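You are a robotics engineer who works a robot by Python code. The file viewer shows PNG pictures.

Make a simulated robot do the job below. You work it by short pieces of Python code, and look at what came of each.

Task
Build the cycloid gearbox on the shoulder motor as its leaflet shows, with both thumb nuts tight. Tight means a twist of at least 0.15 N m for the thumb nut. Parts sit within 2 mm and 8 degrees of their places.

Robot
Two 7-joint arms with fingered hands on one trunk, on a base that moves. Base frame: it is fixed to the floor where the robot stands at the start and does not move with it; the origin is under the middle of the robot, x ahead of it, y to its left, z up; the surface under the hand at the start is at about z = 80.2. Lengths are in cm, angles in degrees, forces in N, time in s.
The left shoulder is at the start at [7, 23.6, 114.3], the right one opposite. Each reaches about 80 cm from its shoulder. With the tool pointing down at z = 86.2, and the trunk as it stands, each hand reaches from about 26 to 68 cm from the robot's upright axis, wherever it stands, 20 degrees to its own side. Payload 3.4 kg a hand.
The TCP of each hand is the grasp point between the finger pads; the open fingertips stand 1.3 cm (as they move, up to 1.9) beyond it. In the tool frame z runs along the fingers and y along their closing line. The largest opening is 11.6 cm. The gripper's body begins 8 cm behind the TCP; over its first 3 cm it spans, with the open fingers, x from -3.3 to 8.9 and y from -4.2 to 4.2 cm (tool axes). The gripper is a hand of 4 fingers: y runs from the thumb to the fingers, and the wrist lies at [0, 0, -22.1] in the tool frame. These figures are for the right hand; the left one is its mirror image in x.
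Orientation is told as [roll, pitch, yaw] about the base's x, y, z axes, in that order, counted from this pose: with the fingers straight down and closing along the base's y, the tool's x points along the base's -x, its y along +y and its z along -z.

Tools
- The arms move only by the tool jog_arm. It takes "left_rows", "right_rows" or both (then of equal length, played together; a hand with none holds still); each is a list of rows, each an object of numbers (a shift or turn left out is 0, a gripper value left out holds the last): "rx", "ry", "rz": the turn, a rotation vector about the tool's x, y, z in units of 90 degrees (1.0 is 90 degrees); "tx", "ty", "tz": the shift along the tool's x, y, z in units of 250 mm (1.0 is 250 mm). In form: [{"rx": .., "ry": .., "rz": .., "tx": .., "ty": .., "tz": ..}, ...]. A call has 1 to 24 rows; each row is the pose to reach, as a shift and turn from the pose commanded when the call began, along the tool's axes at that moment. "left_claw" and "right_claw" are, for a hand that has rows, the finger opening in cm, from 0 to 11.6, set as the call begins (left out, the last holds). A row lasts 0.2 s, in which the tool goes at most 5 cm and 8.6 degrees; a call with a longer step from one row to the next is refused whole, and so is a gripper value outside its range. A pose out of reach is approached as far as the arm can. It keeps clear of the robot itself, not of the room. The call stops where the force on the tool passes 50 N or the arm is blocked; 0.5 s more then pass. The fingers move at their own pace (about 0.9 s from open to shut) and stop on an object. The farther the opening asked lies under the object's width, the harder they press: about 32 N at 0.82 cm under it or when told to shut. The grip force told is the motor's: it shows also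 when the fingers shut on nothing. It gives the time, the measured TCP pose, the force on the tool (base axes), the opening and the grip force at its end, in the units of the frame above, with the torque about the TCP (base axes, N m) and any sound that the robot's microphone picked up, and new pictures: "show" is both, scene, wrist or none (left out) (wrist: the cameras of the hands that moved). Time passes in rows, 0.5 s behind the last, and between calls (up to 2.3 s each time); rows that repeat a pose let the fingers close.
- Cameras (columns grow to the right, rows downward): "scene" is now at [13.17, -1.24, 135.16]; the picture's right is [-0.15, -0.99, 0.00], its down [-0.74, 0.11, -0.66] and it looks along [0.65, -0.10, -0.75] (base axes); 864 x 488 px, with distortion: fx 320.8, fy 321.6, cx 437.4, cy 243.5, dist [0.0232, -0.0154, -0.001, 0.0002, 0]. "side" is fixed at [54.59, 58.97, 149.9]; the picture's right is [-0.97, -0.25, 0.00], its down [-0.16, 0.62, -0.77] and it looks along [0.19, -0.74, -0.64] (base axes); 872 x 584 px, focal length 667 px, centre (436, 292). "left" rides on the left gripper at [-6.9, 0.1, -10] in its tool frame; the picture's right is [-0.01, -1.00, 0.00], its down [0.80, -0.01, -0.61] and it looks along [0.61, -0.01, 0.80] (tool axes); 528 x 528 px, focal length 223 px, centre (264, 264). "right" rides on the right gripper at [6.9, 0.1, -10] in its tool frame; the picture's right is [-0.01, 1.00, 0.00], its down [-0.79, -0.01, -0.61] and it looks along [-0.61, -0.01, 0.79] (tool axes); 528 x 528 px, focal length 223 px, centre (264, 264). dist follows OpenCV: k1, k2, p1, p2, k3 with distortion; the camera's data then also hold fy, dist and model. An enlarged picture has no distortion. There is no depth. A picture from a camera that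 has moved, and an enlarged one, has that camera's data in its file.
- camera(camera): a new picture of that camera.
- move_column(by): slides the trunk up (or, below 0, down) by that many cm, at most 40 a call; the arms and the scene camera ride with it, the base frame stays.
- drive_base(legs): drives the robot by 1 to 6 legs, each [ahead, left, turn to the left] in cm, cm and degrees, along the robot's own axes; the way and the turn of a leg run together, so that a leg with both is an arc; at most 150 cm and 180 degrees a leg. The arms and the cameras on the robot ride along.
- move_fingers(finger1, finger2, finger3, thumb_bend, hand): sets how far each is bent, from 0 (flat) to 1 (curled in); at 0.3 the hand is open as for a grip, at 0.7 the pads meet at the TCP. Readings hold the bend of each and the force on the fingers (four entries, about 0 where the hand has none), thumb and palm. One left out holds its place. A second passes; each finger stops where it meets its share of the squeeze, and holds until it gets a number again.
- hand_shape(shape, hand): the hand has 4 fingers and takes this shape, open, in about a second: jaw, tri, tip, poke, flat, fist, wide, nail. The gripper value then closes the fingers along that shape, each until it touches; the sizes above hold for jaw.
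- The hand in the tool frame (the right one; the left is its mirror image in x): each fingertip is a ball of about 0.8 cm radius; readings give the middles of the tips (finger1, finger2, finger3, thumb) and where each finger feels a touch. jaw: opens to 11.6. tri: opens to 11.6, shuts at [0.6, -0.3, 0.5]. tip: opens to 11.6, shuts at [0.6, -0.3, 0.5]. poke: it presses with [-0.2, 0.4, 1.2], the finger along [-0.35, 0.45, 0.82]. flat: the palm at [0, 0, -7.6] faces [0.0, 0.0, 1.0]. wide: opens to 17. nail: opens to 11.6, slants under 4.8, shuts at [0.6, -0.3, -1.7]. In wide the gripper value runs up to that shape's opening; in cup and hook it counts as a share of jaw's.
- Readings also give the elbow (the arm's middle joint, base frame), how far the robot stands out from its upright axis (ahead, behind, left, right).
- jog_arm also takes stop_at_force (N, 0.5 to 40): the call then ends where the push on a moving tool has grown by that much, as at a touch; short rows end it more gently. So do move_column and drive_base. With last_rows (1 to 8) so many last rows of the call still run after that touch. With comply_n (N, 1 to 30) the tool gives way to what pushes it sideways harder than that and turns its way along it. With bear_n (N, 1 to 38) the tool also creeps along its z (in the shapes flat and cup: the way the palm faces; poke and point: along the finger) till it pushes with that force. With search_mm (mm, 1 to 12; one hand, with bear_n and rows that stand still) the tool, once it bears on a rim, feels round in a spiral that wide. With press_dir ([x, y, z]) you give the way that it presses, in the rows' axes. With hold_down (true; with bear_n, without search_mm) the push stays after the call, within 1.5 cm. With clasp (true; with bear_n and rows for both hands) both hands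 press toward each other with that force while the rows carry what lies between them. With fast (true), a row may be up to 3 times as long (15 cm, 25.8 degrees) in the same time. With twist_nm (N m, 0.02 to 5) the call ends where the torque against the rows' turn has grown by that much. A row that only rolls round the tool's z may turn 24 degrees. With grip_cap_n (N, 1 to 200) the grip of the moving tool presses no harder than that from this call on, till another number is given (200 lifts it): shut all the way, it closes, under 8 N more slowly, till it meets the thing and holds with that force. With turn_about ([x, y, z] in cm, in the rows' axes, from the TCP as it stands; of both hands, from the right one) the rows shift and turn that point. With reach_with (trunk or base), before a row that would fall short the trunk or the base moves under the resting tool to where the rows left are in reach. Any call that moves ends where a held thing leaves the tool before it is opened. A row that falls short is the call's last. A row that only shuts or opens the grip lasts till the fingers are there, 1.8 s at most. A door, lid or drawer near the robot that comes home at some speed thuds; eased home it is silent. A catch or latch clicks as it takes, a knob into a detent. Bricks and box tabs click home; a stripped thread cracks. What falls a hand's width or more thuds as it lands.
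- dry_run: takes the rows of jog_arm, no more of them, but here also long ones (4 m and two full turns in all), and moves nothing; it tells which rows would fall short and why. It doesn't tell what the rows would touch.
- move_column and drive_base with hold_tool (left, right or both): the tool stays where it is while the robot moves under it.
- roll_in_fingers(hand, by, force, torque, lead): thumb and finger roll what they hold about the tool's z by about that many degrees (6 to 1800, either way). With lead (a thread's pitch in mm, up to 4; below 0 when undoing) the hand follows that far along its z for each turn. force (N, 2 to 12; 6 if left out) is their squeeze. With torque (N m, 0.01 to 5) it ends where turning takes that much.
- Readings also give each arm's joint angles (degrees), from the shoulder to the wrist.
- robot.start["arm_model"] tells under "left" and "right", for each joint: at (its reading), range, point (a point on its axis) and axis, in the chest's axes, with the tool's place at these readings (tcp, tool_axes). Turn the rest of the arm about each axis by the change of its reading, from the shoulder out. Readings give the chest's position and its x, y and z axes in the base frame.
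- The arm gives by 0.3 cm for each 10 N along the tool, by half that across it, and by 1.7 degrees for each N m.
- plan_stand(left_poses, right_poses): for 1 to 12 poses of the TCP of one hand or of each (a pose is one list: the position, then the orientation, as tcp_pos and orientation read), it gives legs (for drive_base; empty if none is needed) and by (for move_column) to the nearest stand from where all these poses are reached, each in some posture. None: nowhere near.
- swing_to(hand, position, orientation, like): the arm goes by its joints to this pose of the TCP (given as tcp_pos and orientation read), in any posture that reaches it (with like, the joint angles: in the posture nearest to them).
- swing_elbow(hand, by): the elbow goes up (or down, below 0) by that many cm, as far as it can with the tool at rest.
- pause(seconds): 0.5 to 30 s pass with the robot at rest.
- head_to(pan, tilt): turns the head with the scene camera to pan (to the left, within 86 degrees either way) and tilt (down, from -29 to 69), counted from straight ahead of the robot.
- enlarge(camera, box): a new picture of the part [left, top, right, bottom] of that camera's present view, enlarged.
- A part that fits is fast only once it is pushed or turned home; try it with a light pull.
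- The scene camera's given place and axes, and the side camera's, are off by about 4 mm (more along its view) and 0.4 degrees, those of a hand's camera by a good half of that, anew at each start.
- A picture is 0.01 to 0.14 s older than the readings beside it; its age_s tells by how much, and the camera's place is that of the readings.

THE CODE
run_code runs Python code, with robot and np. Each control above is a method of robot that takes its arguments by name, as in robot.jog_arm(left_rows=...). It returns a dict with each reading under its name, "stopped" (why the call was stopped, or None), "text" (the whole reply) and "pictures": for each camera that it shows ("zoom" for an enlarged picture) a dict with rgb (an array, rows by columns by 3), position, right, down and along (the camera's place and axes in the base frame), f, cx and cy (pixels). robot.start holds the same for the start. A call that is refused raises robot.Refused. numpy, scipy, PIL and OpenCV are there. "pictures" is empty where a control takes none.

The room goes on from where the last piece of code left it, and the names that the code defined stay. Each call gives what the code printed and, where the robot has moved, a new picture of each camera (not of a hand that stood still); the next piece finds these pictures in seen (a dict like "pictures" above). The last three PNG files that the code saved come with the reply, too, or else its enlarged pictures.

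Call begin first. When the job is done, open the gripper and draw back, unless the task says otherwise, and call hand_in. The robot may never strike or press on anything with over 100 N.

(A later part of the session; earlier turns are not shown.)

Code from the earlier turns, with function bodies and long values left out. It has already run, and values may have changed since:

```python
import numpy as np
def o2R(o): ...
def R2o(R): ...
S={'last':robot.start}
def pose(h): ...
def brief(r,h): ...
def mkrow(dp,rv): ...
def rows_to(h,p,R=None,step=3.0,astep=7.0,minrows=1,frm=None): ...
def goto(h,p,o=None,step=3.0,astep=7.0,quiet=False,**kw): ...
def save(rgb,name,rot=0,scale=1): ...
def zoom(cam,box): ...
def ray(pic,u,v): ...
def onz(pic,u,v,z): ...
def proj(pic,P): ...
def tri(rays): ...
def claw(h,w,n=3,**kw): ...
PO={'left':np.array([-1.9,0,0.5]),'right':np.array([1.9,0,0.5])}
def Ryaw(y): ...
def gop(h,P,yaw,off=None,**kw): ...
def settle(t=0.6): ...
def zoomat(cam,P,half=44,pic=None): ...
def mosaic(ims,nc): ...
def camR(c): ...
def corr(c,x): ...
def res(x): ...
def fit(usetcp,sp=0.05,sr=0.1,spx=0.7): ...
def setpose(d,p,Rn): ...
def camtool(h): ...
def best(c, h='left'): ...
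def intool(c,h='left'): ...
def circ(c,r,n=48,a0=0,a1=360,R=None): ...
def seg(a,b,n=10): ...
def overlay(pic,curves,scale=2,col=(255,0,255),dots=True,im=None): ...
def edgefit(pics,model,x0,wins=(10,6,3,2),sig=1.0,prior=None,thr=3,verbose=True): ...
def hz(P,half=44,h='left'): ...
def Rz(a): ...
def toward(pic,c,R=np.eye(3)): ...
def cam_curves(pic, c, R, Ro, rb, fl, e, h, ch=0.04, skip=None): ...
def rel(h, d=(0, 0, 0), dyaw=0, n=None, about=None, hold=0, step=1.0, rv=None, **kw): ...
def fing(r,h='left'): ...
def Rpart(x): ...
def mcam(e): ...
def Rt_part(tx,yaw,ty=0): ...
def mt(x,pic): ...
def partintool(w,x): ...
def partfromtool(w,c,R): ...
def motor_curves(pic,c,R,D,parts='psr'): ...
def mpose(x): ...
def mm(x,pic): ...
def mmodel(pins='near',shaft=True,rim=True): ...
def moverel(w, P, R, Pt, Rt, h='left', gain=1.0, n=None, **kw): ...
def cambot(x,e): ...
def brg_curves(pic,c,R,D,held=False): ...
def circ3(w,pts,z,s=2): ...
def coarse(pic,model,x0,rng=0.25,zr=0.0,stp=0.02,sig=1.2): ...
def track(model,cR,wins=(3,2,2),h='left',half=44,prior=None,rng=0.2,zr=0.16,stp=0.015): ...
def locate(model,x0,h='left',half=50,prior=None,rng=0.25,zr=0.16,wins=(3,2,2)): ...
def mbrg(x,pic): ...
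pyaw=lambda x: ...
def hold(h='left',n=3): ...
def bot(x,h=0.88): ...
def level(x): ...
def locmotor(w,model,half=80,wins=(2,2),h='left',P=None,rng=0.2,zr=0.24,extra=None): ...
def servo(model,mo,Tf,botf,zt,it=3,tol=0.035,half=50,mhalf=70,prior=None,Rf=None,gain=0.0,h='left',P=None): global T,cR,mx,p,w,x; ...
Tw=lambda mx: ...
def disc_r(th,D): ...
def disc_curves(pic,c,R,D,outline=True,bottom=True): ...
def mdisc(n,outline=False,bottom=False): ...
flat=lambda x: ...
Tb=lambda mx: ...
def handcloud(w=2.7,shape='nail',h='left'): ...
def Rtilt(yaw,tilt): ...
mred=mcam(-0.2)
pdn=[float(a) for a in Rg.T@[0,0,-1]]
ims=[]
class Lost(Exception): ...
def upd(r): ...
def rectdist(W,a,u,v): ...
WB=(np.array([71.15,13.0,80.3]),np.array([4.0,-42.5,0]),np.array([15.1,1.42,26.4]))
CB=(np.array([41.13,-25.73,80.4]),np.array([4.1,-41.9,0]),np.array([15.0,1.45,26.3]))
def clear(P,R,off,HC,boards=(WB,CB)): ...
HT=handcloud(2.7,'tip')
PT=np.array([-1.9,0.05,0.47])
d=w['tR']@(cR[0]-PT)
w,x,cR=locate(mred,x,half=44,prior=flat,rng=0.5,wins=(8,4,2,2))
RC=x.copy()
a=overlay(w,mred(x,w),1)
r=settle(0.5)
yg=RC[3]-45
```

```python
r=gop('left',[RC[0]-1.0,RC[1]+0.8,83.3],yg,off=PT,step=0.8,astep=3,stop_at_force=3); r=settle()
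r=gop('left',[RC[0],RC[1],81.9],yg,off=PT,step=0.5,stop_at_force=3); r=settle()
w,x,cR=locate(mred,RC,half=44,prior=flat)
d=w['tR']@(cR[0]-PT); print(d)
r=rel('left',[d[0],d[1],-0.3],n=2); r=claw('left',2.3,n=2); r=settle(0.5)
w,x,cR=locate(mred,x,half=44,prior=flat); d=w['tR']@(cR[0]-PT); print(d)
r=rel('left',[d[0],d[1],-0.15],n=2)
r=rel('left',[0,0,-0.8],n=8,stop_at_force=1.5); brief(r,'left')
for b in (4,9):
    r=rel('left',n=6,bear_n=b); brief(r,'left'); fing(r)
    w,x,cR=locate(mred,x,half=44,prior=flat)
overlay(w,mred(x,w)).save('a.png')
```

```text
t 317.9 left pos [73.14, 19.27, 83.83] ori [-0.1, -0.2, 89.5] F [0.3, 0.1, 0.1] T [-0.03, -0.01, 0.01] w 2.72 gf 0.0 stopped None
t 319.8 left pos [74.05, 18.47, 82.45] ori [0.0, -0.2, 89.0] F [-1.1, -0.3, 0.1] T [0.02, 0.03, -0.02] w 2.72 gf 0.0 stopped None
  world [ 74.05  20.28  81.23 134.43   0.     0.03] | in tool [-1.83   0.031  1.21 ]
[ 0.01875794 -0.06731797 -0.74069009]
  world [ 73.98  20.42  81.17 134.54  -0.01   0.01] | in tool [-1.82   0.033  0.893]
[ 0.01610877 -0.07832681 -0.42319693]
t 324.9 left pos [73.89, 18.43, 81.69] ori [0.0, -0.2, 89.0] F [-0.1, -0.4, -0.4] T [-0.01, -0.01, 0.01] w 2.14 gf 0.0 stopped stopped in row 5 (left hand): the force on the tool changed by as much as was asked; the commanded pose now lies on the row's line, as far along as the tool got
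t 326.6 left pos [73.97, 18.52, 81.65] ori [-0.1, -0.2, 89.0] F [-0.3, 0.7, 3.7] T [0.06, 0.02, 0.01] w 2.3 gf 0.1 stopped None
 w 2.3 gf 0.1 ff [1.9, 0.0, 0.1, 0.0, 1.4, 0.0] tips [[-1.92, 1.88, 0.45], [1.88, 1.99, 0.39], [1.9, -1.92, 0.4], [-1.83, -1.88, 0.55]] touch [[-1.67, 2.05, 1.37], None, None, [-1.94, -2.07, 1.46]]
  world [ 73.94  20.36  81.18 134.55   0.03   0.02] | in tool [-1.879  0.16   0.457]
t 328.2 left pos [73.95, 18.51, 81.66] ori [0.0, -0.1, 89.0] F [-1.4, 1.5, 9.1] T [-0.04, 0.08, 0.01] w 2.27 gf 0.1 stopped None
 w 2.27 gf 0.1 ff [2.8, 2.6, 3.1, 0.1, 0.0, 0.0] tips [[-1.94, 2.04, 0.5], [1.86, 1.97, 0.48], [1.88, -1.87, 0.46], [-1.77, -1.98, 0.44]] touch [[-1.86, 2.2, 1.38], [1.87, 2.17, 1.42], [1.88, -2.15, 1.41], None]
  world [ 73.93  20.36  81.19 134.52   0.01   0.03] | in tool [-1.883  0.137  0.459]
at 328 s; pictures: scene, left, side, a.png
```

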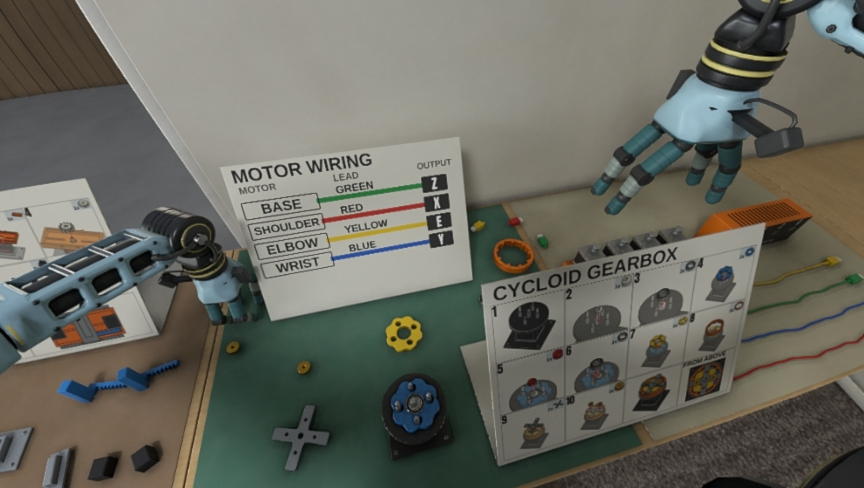

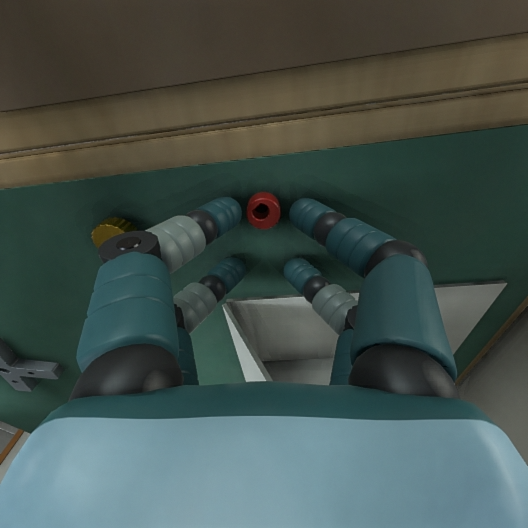

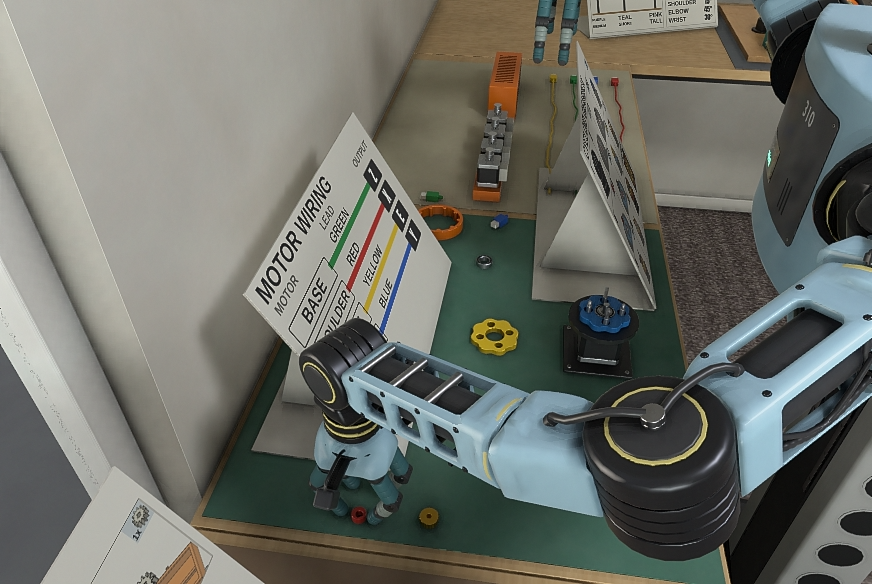

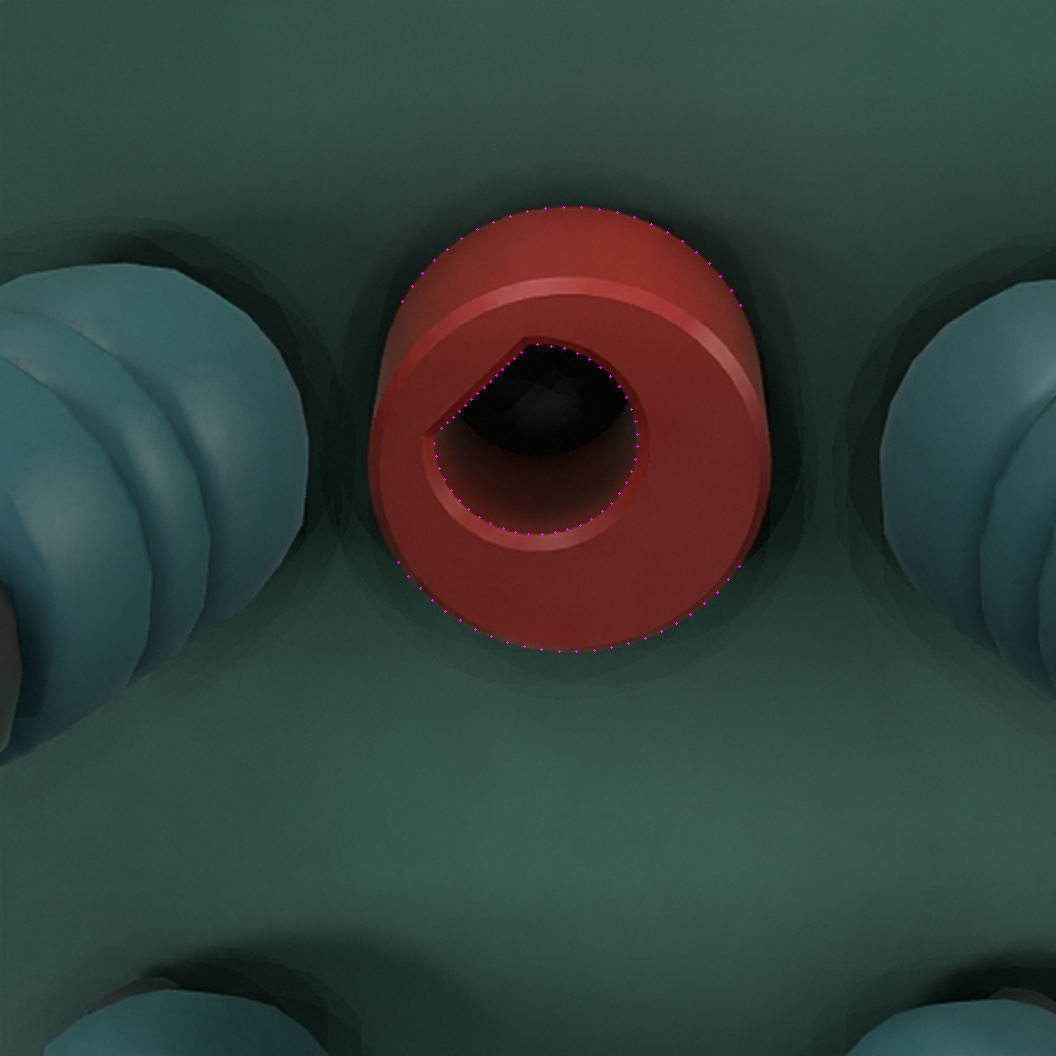

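```python
r=rel('left',[0,0,0.3],n=1); d=w['tR']@(cR[0]-PT); r=rel('left',[d[0],d[1],0],n=1); r=claw('left',1.9,n=2)
r=rel('left',n=6,bear_n=4); brief(r,'left'); fing(r)
w,x,cR=locate(mred,x,half=44,prior=flat)
ims=[]
r=claw('left',0,n=8,grip_cap_n=3,bear_n=4); brief(r,'left'); fing(r)
w,x,cR=track(mred,cR); ims.append(overlay(w,mred(x,w),1))
for dz in (0.4,0.3):
    r=rel('left',[0,0,dz],n=3); brief(r,'left'); fing(r)
    w,x,cR=track(mred,cR); ims.append(overlay(w,mred(x,w),1))
save(mosaic(ims,3),'a.png')
```

```text
Traceback (most recent call last):
  File "code63", line 2, in <module>
    r=rel('left',[0,0,0.3],n=1); d=w['tR']@(cR[0]-PT); r=rel('left',[d[0],d[1],0],n=1); r=claw('left',1.9,n=2)
                                                                                          ~~~~^^^^^^^^^^^^^^^^
  File "code9", line 3, in claw
    return upd(robot.jog_arm(**{h+'_rows':[{'tx':0}]*n,h+'_claw':w},**kw))
  File "code58", line 5, in upd
    if r.get('stopped') and 'left the tool' in r['stopped']: raise Lost(r['stopped'])
                                                             ^^^^^^^^^^^^^^^^^^^^^^^^
Lost: stopped in row 2 (left hand): the held thing left the tool; the commanded pose is now the measured one
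at 331 s; pictures: scene, left, side
```

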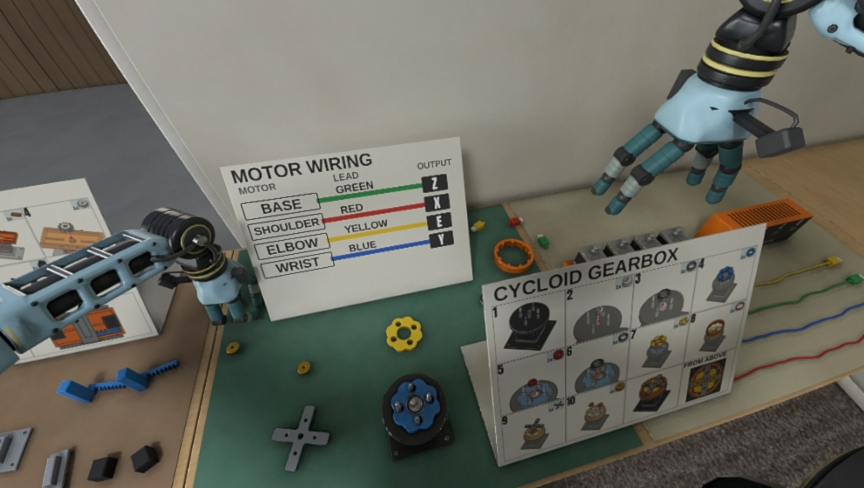

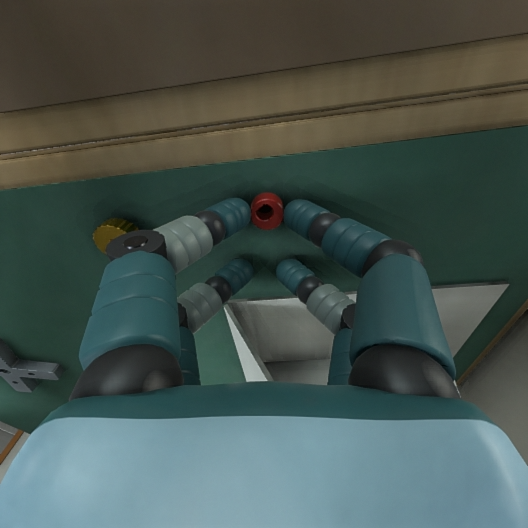

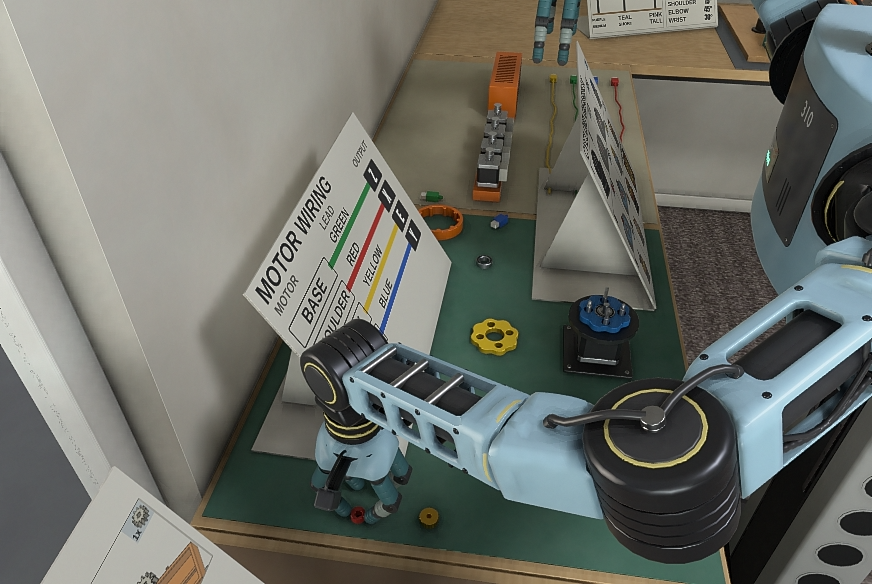

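```python
r=rel('left',n=6,bear_n=4); brief(r,'left'); fing(r)
w,x,cR=locate(mred,x,half=44,prior=flat)
ims=[]
r=claw('left',0,n=8,grip_cap_n=3,bear_n=4); brief(r,'left'); fing(r)
w,x,cR=track(mred,cR); ims.append(overlay(w,mred(x,w),1))
for dz in (0.4,0.3):
    r=rel('left',[0,0,dz],n=3); brief(r,'left'); fing(r)
    w,x,cR=track(mred,cR); ims.append(overlay(w,mred(x,w),1))
save(mosaic(ims,3),'a.png')
```

```text
t 332.4 left pos [74.03, 18.45, 81.57] ori [-0.2, -0.3, 88.9] F [0.8, 0.1, 3.8] T [0.04, -0.07, 0.03] w 1.78 gf 0.6 stopped None
 w 1.78 gf 0.6 ff [0.2, 0.5, 0.0, 0.1, 3.4, 0.0] tips [[-1.9, 1.63, 0.49], [1.92, 1.55, 0.37], [1.88, -1.55, 0.36], [-1.76, -1.69, 0.35]] touch [None, [2.23, 1.73, 1.3], None, [-1.91, -1.65, 1.29]]
  world [ 74.08  20.3   81.15 134.08  -0.01  -0.  ] | in tool [-1.885  0.048  0.423]
t 334.2 left pos [74.09, 18.4, 81.44] ori [-0.1, -0.4, 89.0] F [0.0, -0.2, 3.1] T [0.03, 0.01, 0.0] w 1.57 gf 2.9 stopped None
 w 1.57 gf 2.9 ff [3.5, 0.1, 0.0, 0.0, 3.8, 0.0] tips [[-1.87, 1.32, 0.37], [1.95, 1.07, 0.31], [1.86, -1.06, 0.35], [-1.84, -1.46, 0.43]] touch [[-1.81, 1.16, 0.79], None, None, [-1.8, -1.19, 0.88]]
  world [ 74.18  20.28  81.1  134.14  -0.01   0.15] | in tool [-1.885 -0.011  0.385] tilt x,y [-0.4 -0.3]
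t 335.1 left pos [74.0, 18.44, 81.67] ori [0.0, -0.3, 89.1] F [0.1, -0.7, -0.4] T [-0.02, 0.02, -0.01] w 1.52 gf 2.8 stopped None
 w 1.52 gf 2.8 ff [1.9, 0.1, 0.1, 0.0, 1.9, 0.0] tips [[-1.88, 1.59, 0.47], [1.95, 1.07, 0.31], [1.86, -1.06, 0.35], [-1.84, -1.46, 0.43]] touch [[-1.93, 0.85, 0.42], None, None, [-1.76, -0.97, 0.56]]
  world [ 74.1   20.31  81.23 134.05  -0.07  -1.56] | in tool [-1.887  0.005  0.411] tilt x,y [-0.3  1.5]
t 336.0 left pos [74.04, 18.38, 81.95] ori [-0.1, -0.3, 89.1] F [-0.2, -0.2, 0.6] T [-0.01, 0.02, -0.02] w 1.52 gf 2.9 stopped None
 w 1.52 gf 2.9 ff [1.8, 0.1, 0.0, 0.1, 1.9, 0.1] tips [[-1.88, 1.59, 0.47], [1.95, 1.07, 0.31], [1.86, -1.06, 0.35], [-1.84, -1.46, 0.43]] touch [[-1.97, 0.76, 0.4], None, None, [-1.83, -0.92, 0.49]]
  world [ 74.12  20.28  81.56 133.94  -0.06  -2.02] | in tool [-1.886  0.011  0.419] tilt x,y [-0.2  2. ]
at 336 s; pictures: scene, left, side, a.png
```

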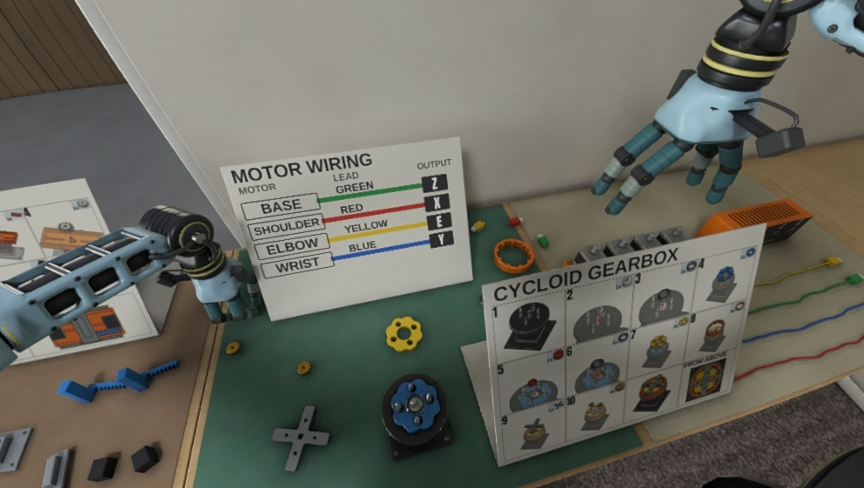

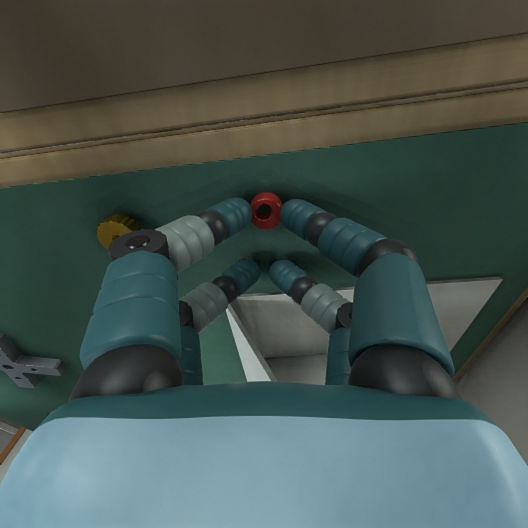

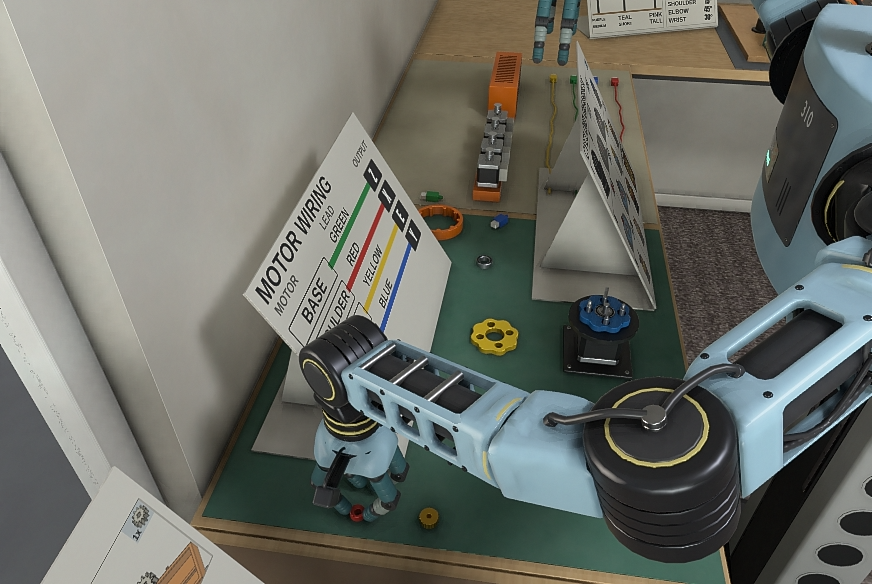

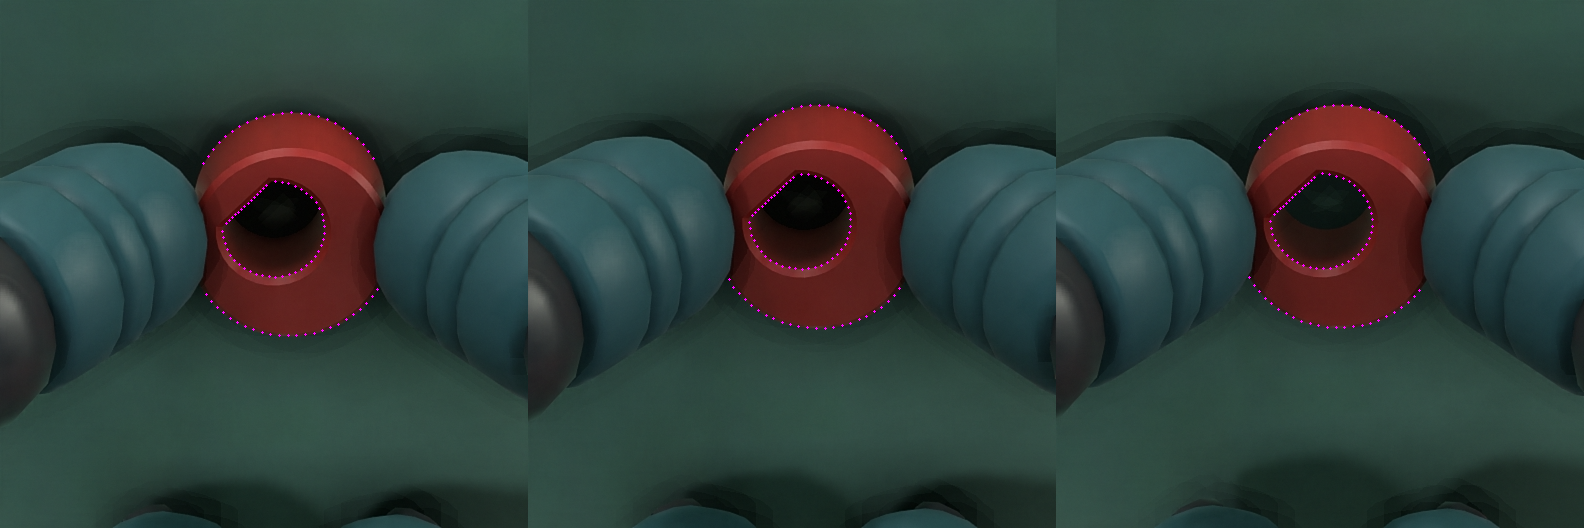

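```python
r=rel('left',[0,0.2,1.4],step=0.3); w,x,cR=track(mred,cR)
r=rel('left',[-6,0,0],step=0.6); w,x,cR=track(mred,cR); fing(r)
r=rel('left',[-10,-8,0],step=0.9); r=settle(0.5); w,x,cR=track(mred,cR); fing(r)
for k in range(2):
    r=rel('left',dyaw=-109,n=18,about=cR[0]); r=settle(0.5); w,x,cR=track(mred,cR); fing(r); print(r['left_joint angles'])
overlay(w,mred(x,w),1).save('a.png')
```

```text
world [ 74.09  20.42  82.93 134.02  -0.35  -5.11] | in tool [-1.893 -0.009  0.45 ] tilt x,y [-0.5  5. ]
  world [ 68.04  20.68  82.93 133.68  -0.22  -5.97] | in tool [-1.892 -0.006  0.456] tilt x,y [-0.4  5.8]
 w 1.48 gf 2.7 ff [2.1, 0.1, 0.0, 0.0, 2.3, 0.0] tips [[-1.92, 1.36, 0.32], [1.95, 1.07, 0.31], [1.86, -1.06, 0.35], [-1.84, -1.46, 0.43]] touch [[-1.91, 0.9, 0.58], None, None, [-1.83, -0.85, 0.49]]
  world [ 58.12  12.59  82.91 134.14  -0.34  -6.8 ] | in tool [-1.89  -0.007  0.483] tilt x,y [-0.5  6.8]
 w 1.48 gf 3.0 ff [1.9, 0.0, 0.1, 0.0, 2.3, 0.0] tips [[-1.92, 1.36, 0.32], [1.95, 1.07, 0.31], [1.86, -1.06, 0.35], [-1.84, -1.46, 0.43]] touch [[-1.9, 0.81, 0.77], None, None, [-1.76, -0.85, 0.49]]
Traceback (most recent call last):
  File "code65", line 6, in <module>
    r=rel('left',dyaw=-109,n=18,about=cR[0]); r=settle(0.5); w,x,cR=track(mred,cR); fing(r); print(r['left_joint angles'])
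  File "code20", line 8, in rel
    return upd(robot.jog_arm(**{h+'_rows':rows},**kw))
  File "code58", line 5, in upd
    if r.get('stopped') and 'left the tool' in r['stopped']: raise Lost(r['stopped'])
                                                             ^^^^^^^^^^^^^^^^^^^^^^^^
Lost: stopped in row 7 (left hand): the held thing left the tool; the commanded pose is now the measured one
at 346 s; pictures: scene, left, side, 552_zoom.png, 555_zoom.png, 559_zoom.png
```

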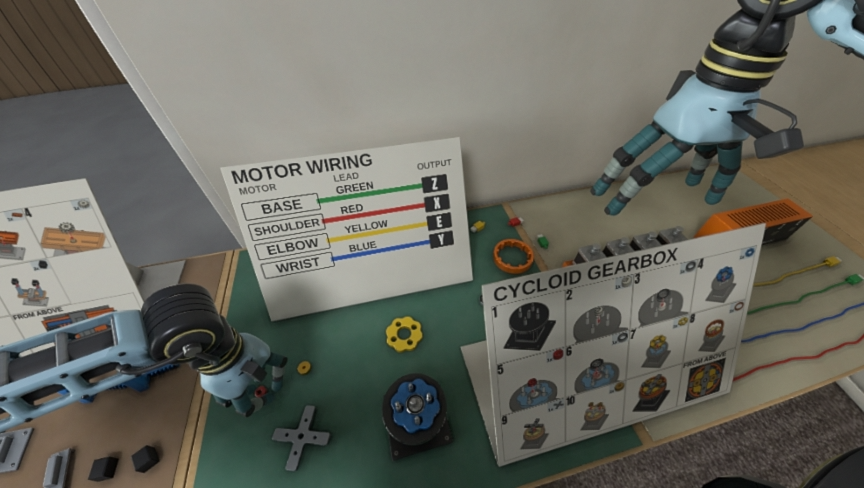

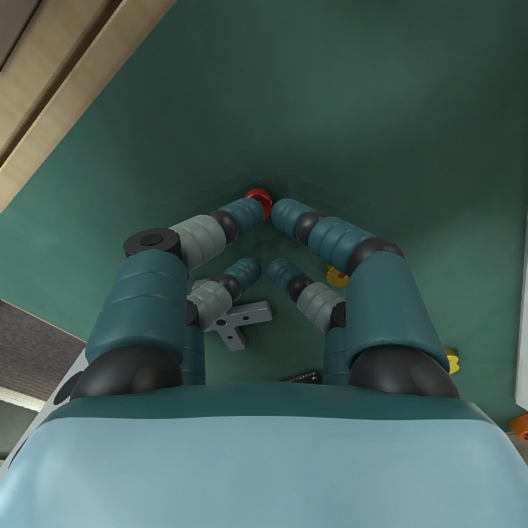

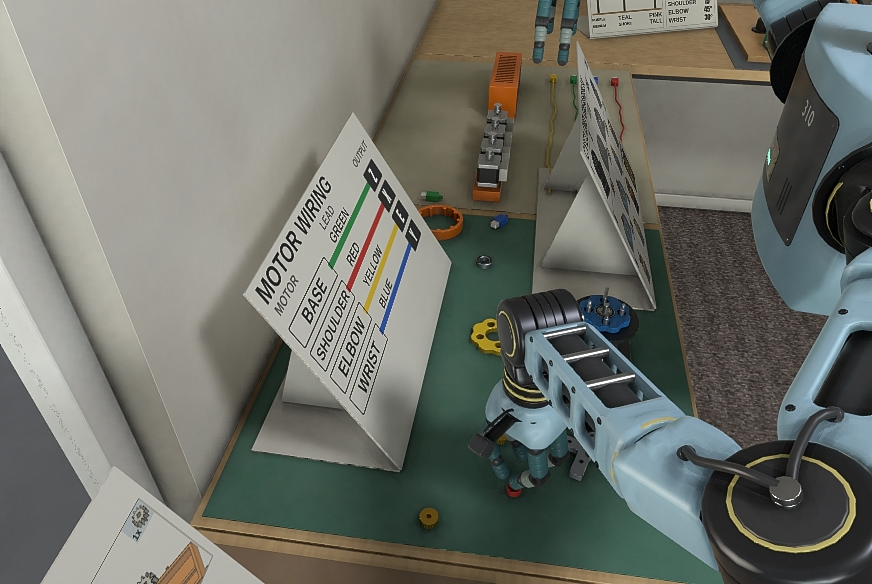

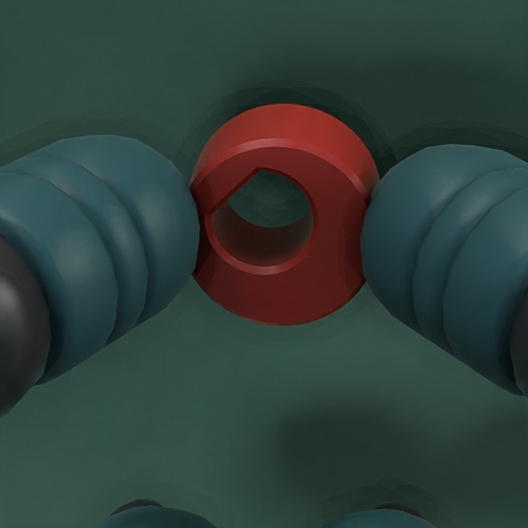

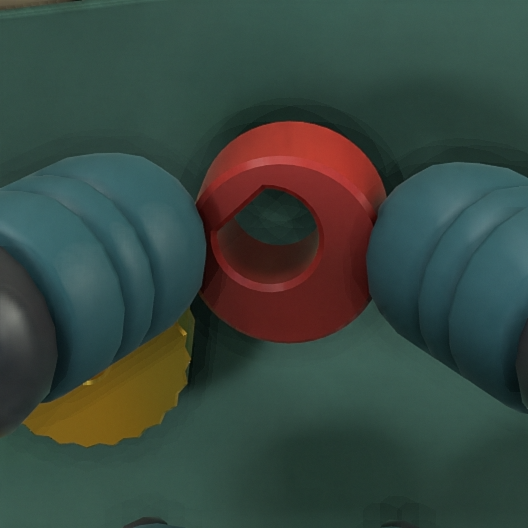

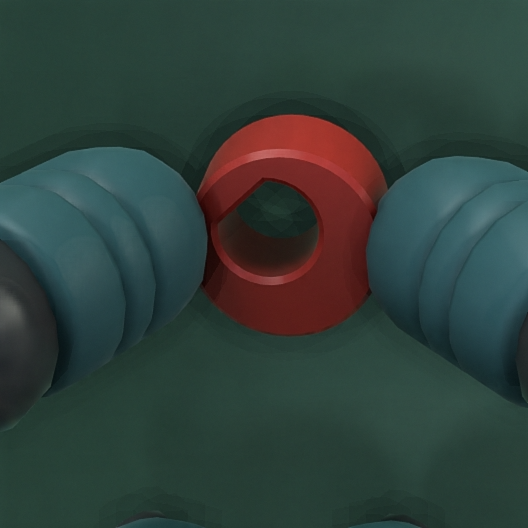

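```python
r=rel('left',[0,0,2.5]); r=claw('left',5.0,n=3); r=settle()
w=hz([58,12.6,81],44); a=w['rgb']; wred=w
r=gop('left',[49.5,4.5,87],20,off=[-1.9,0,0.5],astep=8); r=claw('left',9,n=3); r=settle()
wc=hz([49.5,4.5,81],100); save(a,'a.png',scale=2); save(wc['rgb'],'b.png',scale=2)
```

```text
t 350.6 left pos [50.33, 5.66, 87.08] ori [0.1, 0.3, 30.4] F [-0.2, -0.7, -0.9] T [-0.02, 0.01, 0.02] w 4.98 gf 0.0 stopped None
at 352 s; pictures: scene, left, side, a.png, b.png
```

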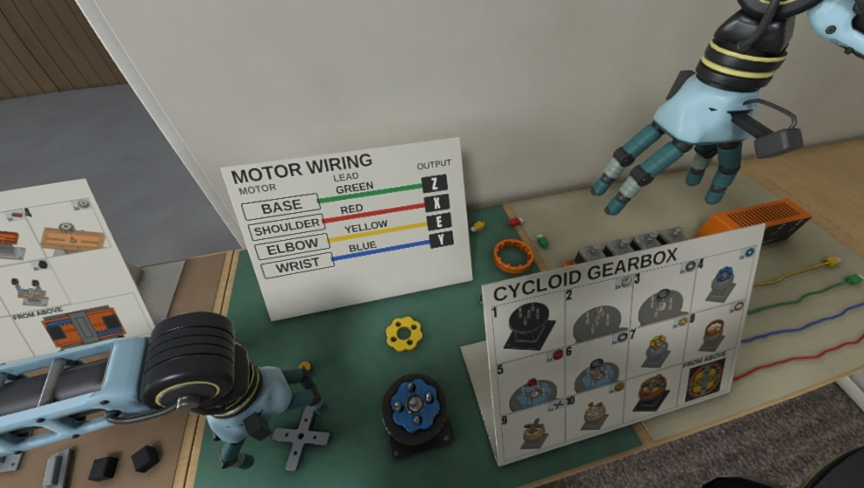

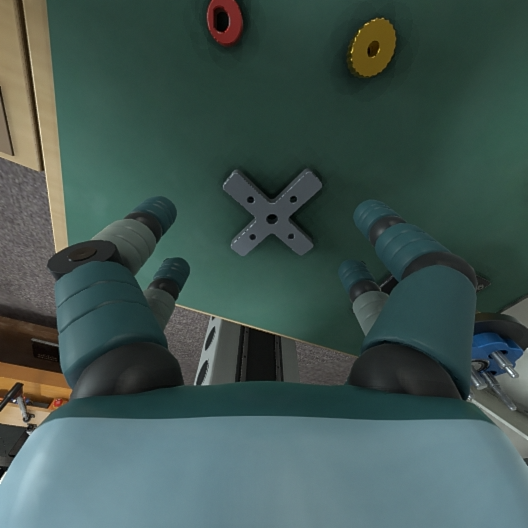

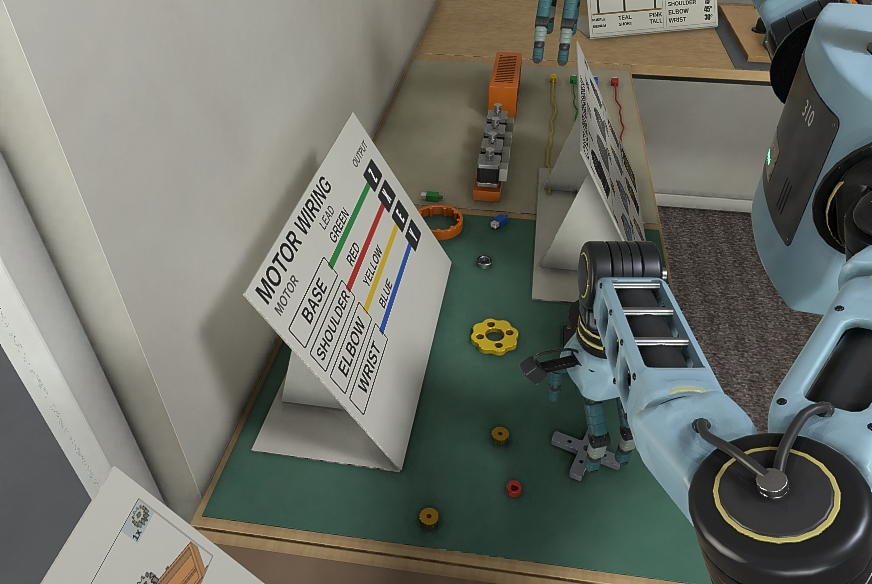

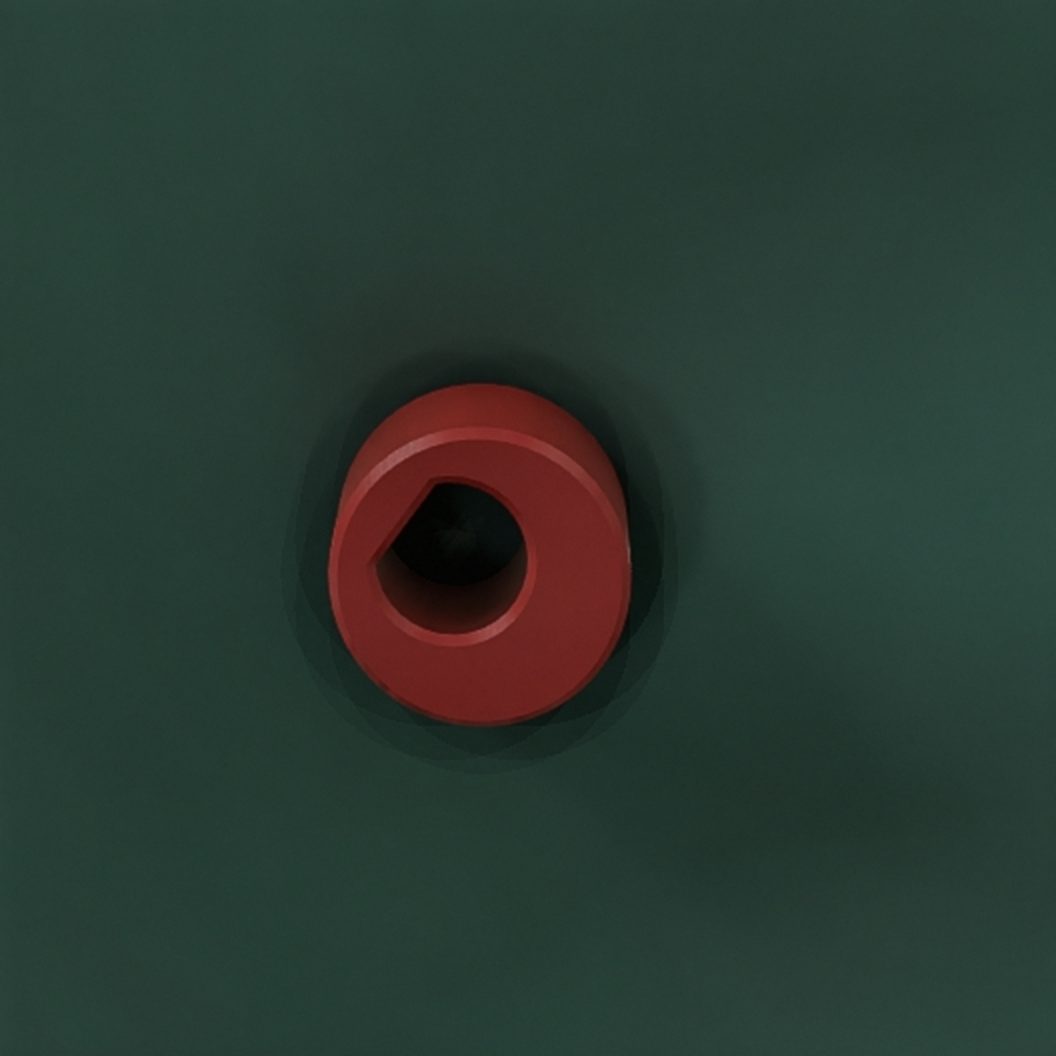

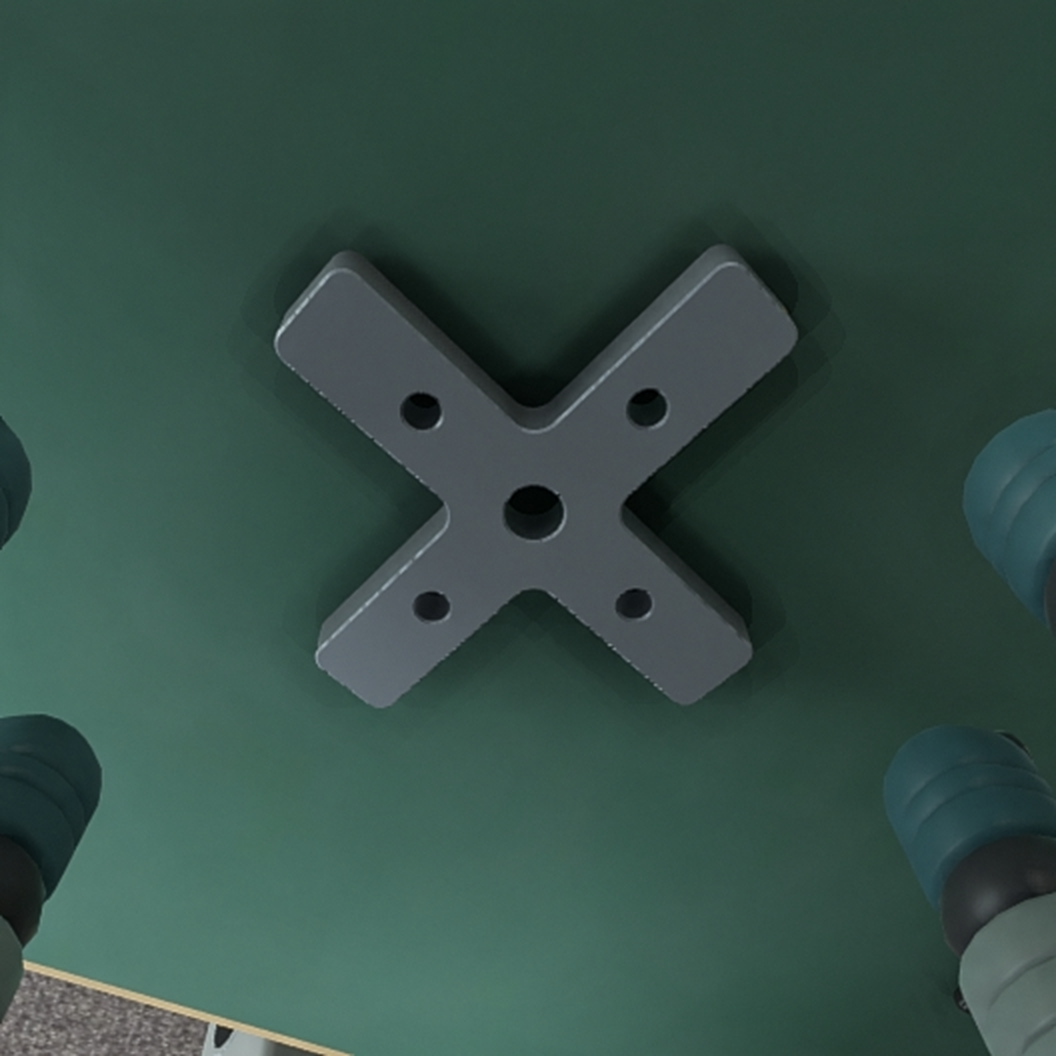

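```python
print([l for l in S['last']['text'].split('\n') if 'joint' in l])
def cross_curves(pic,c,R,D,arms=True,bottom=False):
    rc,Rh,rh,hw,L,h=D; c=np.array(c); up=R[:,2]; ch=0.03
    cv=[circ(c-up*ch,rc,24,0,345,R)]
    for k in range(4):
        Q=R@Rz(90*k); cv.append(circ(c+Q@[Rh,0,-ch],rh,20,0,342,R))
        if arms:
            v=pic['position']-c
            for a,b,nn in (([1.3,hw,0],[L-0.4,hw,0],[0,1,0]),([1.3,-hw,0],[L-0.4,-hw,0],[0,-1,0]),([L,-hw+0.35,0],[L,hw-0.35,0],[1,0,0])):
                s=seg(c+Q@a,c+Q@b,10)-up*ch; cv.append(s)
                if bottom and (Q@nn)@(pic['position']-s[0])>2: cv.append(s-up*(h-2*ch))
    return cv
for zt in (80.95,):
    H=np.array([onz(wc,u/2,v/2,zt-0.03) for u,v in [(647,407),(421,411),(432,607),(633,604)]]); c0=H.mean(0); print(c0,np.linalg.norm(H-c0,axis=1))
    yw=np.degrees(np.arctan2(*(H[0]-H[2])[1::-1]))
m=lambda x,pic: cross_curves(pic,x[:3],Rz(x[3]),x[4:],True,True)
x=edgefit(wc,m,[c0[0],c0[1],80.95,yw,0.45,2.27,0.29,0.8,4.7,0.75],wins=(4,3,2,2),prior=lambda x:[(x[5]-2.27)*1e4])
XD=x[4:]; XX=np.r_[x[:4],0,0]; overlay(wc,m(x,wc)).save('a.png')
x=edgefit(wred,mred,[*onz(wred,480/2,577/2,81.1),R2o(wred['tR'])[2]+54,0,0],wins=(8,4,2,2),prior=flat); RC=x.copy()
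r=rel('left',[6,3,5],step=2)
r=upd(robot.move_column(by=3)); r=upd(robot.drive_base(legs=[[-7,2,0]])); print(r['stopped'],r['robot x, y, heading']); r=settle(); brief(r,'left'); brief(r,'right')
```

```text
['left_joint angles: [67.9, 69.4, -91.4, 143.9, -112.3, 83.4, 16.3]', 'right_joint angles: [143.7, 68.6, -122.8, 107.5, -67.6, 102.0, 125.8]']
[49.47219925  4.54028665 80.92      ] [2.29705356 2.28409668 2.29274657 2.27917246]
fit [ 49.518   4.565  81.05  -12.967   0.444   2.27    0.275   0.814   4.462   0.843] med res 0.22 n 265
fit [ 57.388  12.364  81.08  114.629   0.023   0.026] med res 0.02 n 100
None [15.16, -12.03, 0.1]
t 357.3 left pos [49.15, 10.56, 95.05] ori [0.1, 0.3, 30.6] F [-0.1, 0.6, 0.1] T [0.03, -0.02, 0.0] w 8.94 gf 0.0 stopped None
t 357.3 right pos [56.33, -45.15, 115.68] ori [0.0, 0.2, 0.2] F [0.6, -0.1, -0.5] T [0.0, 0.04, 0.01] w 11.61 gf 0.1 stopped None
at 357 s; pictures: scene, right, left, side, a.png
```

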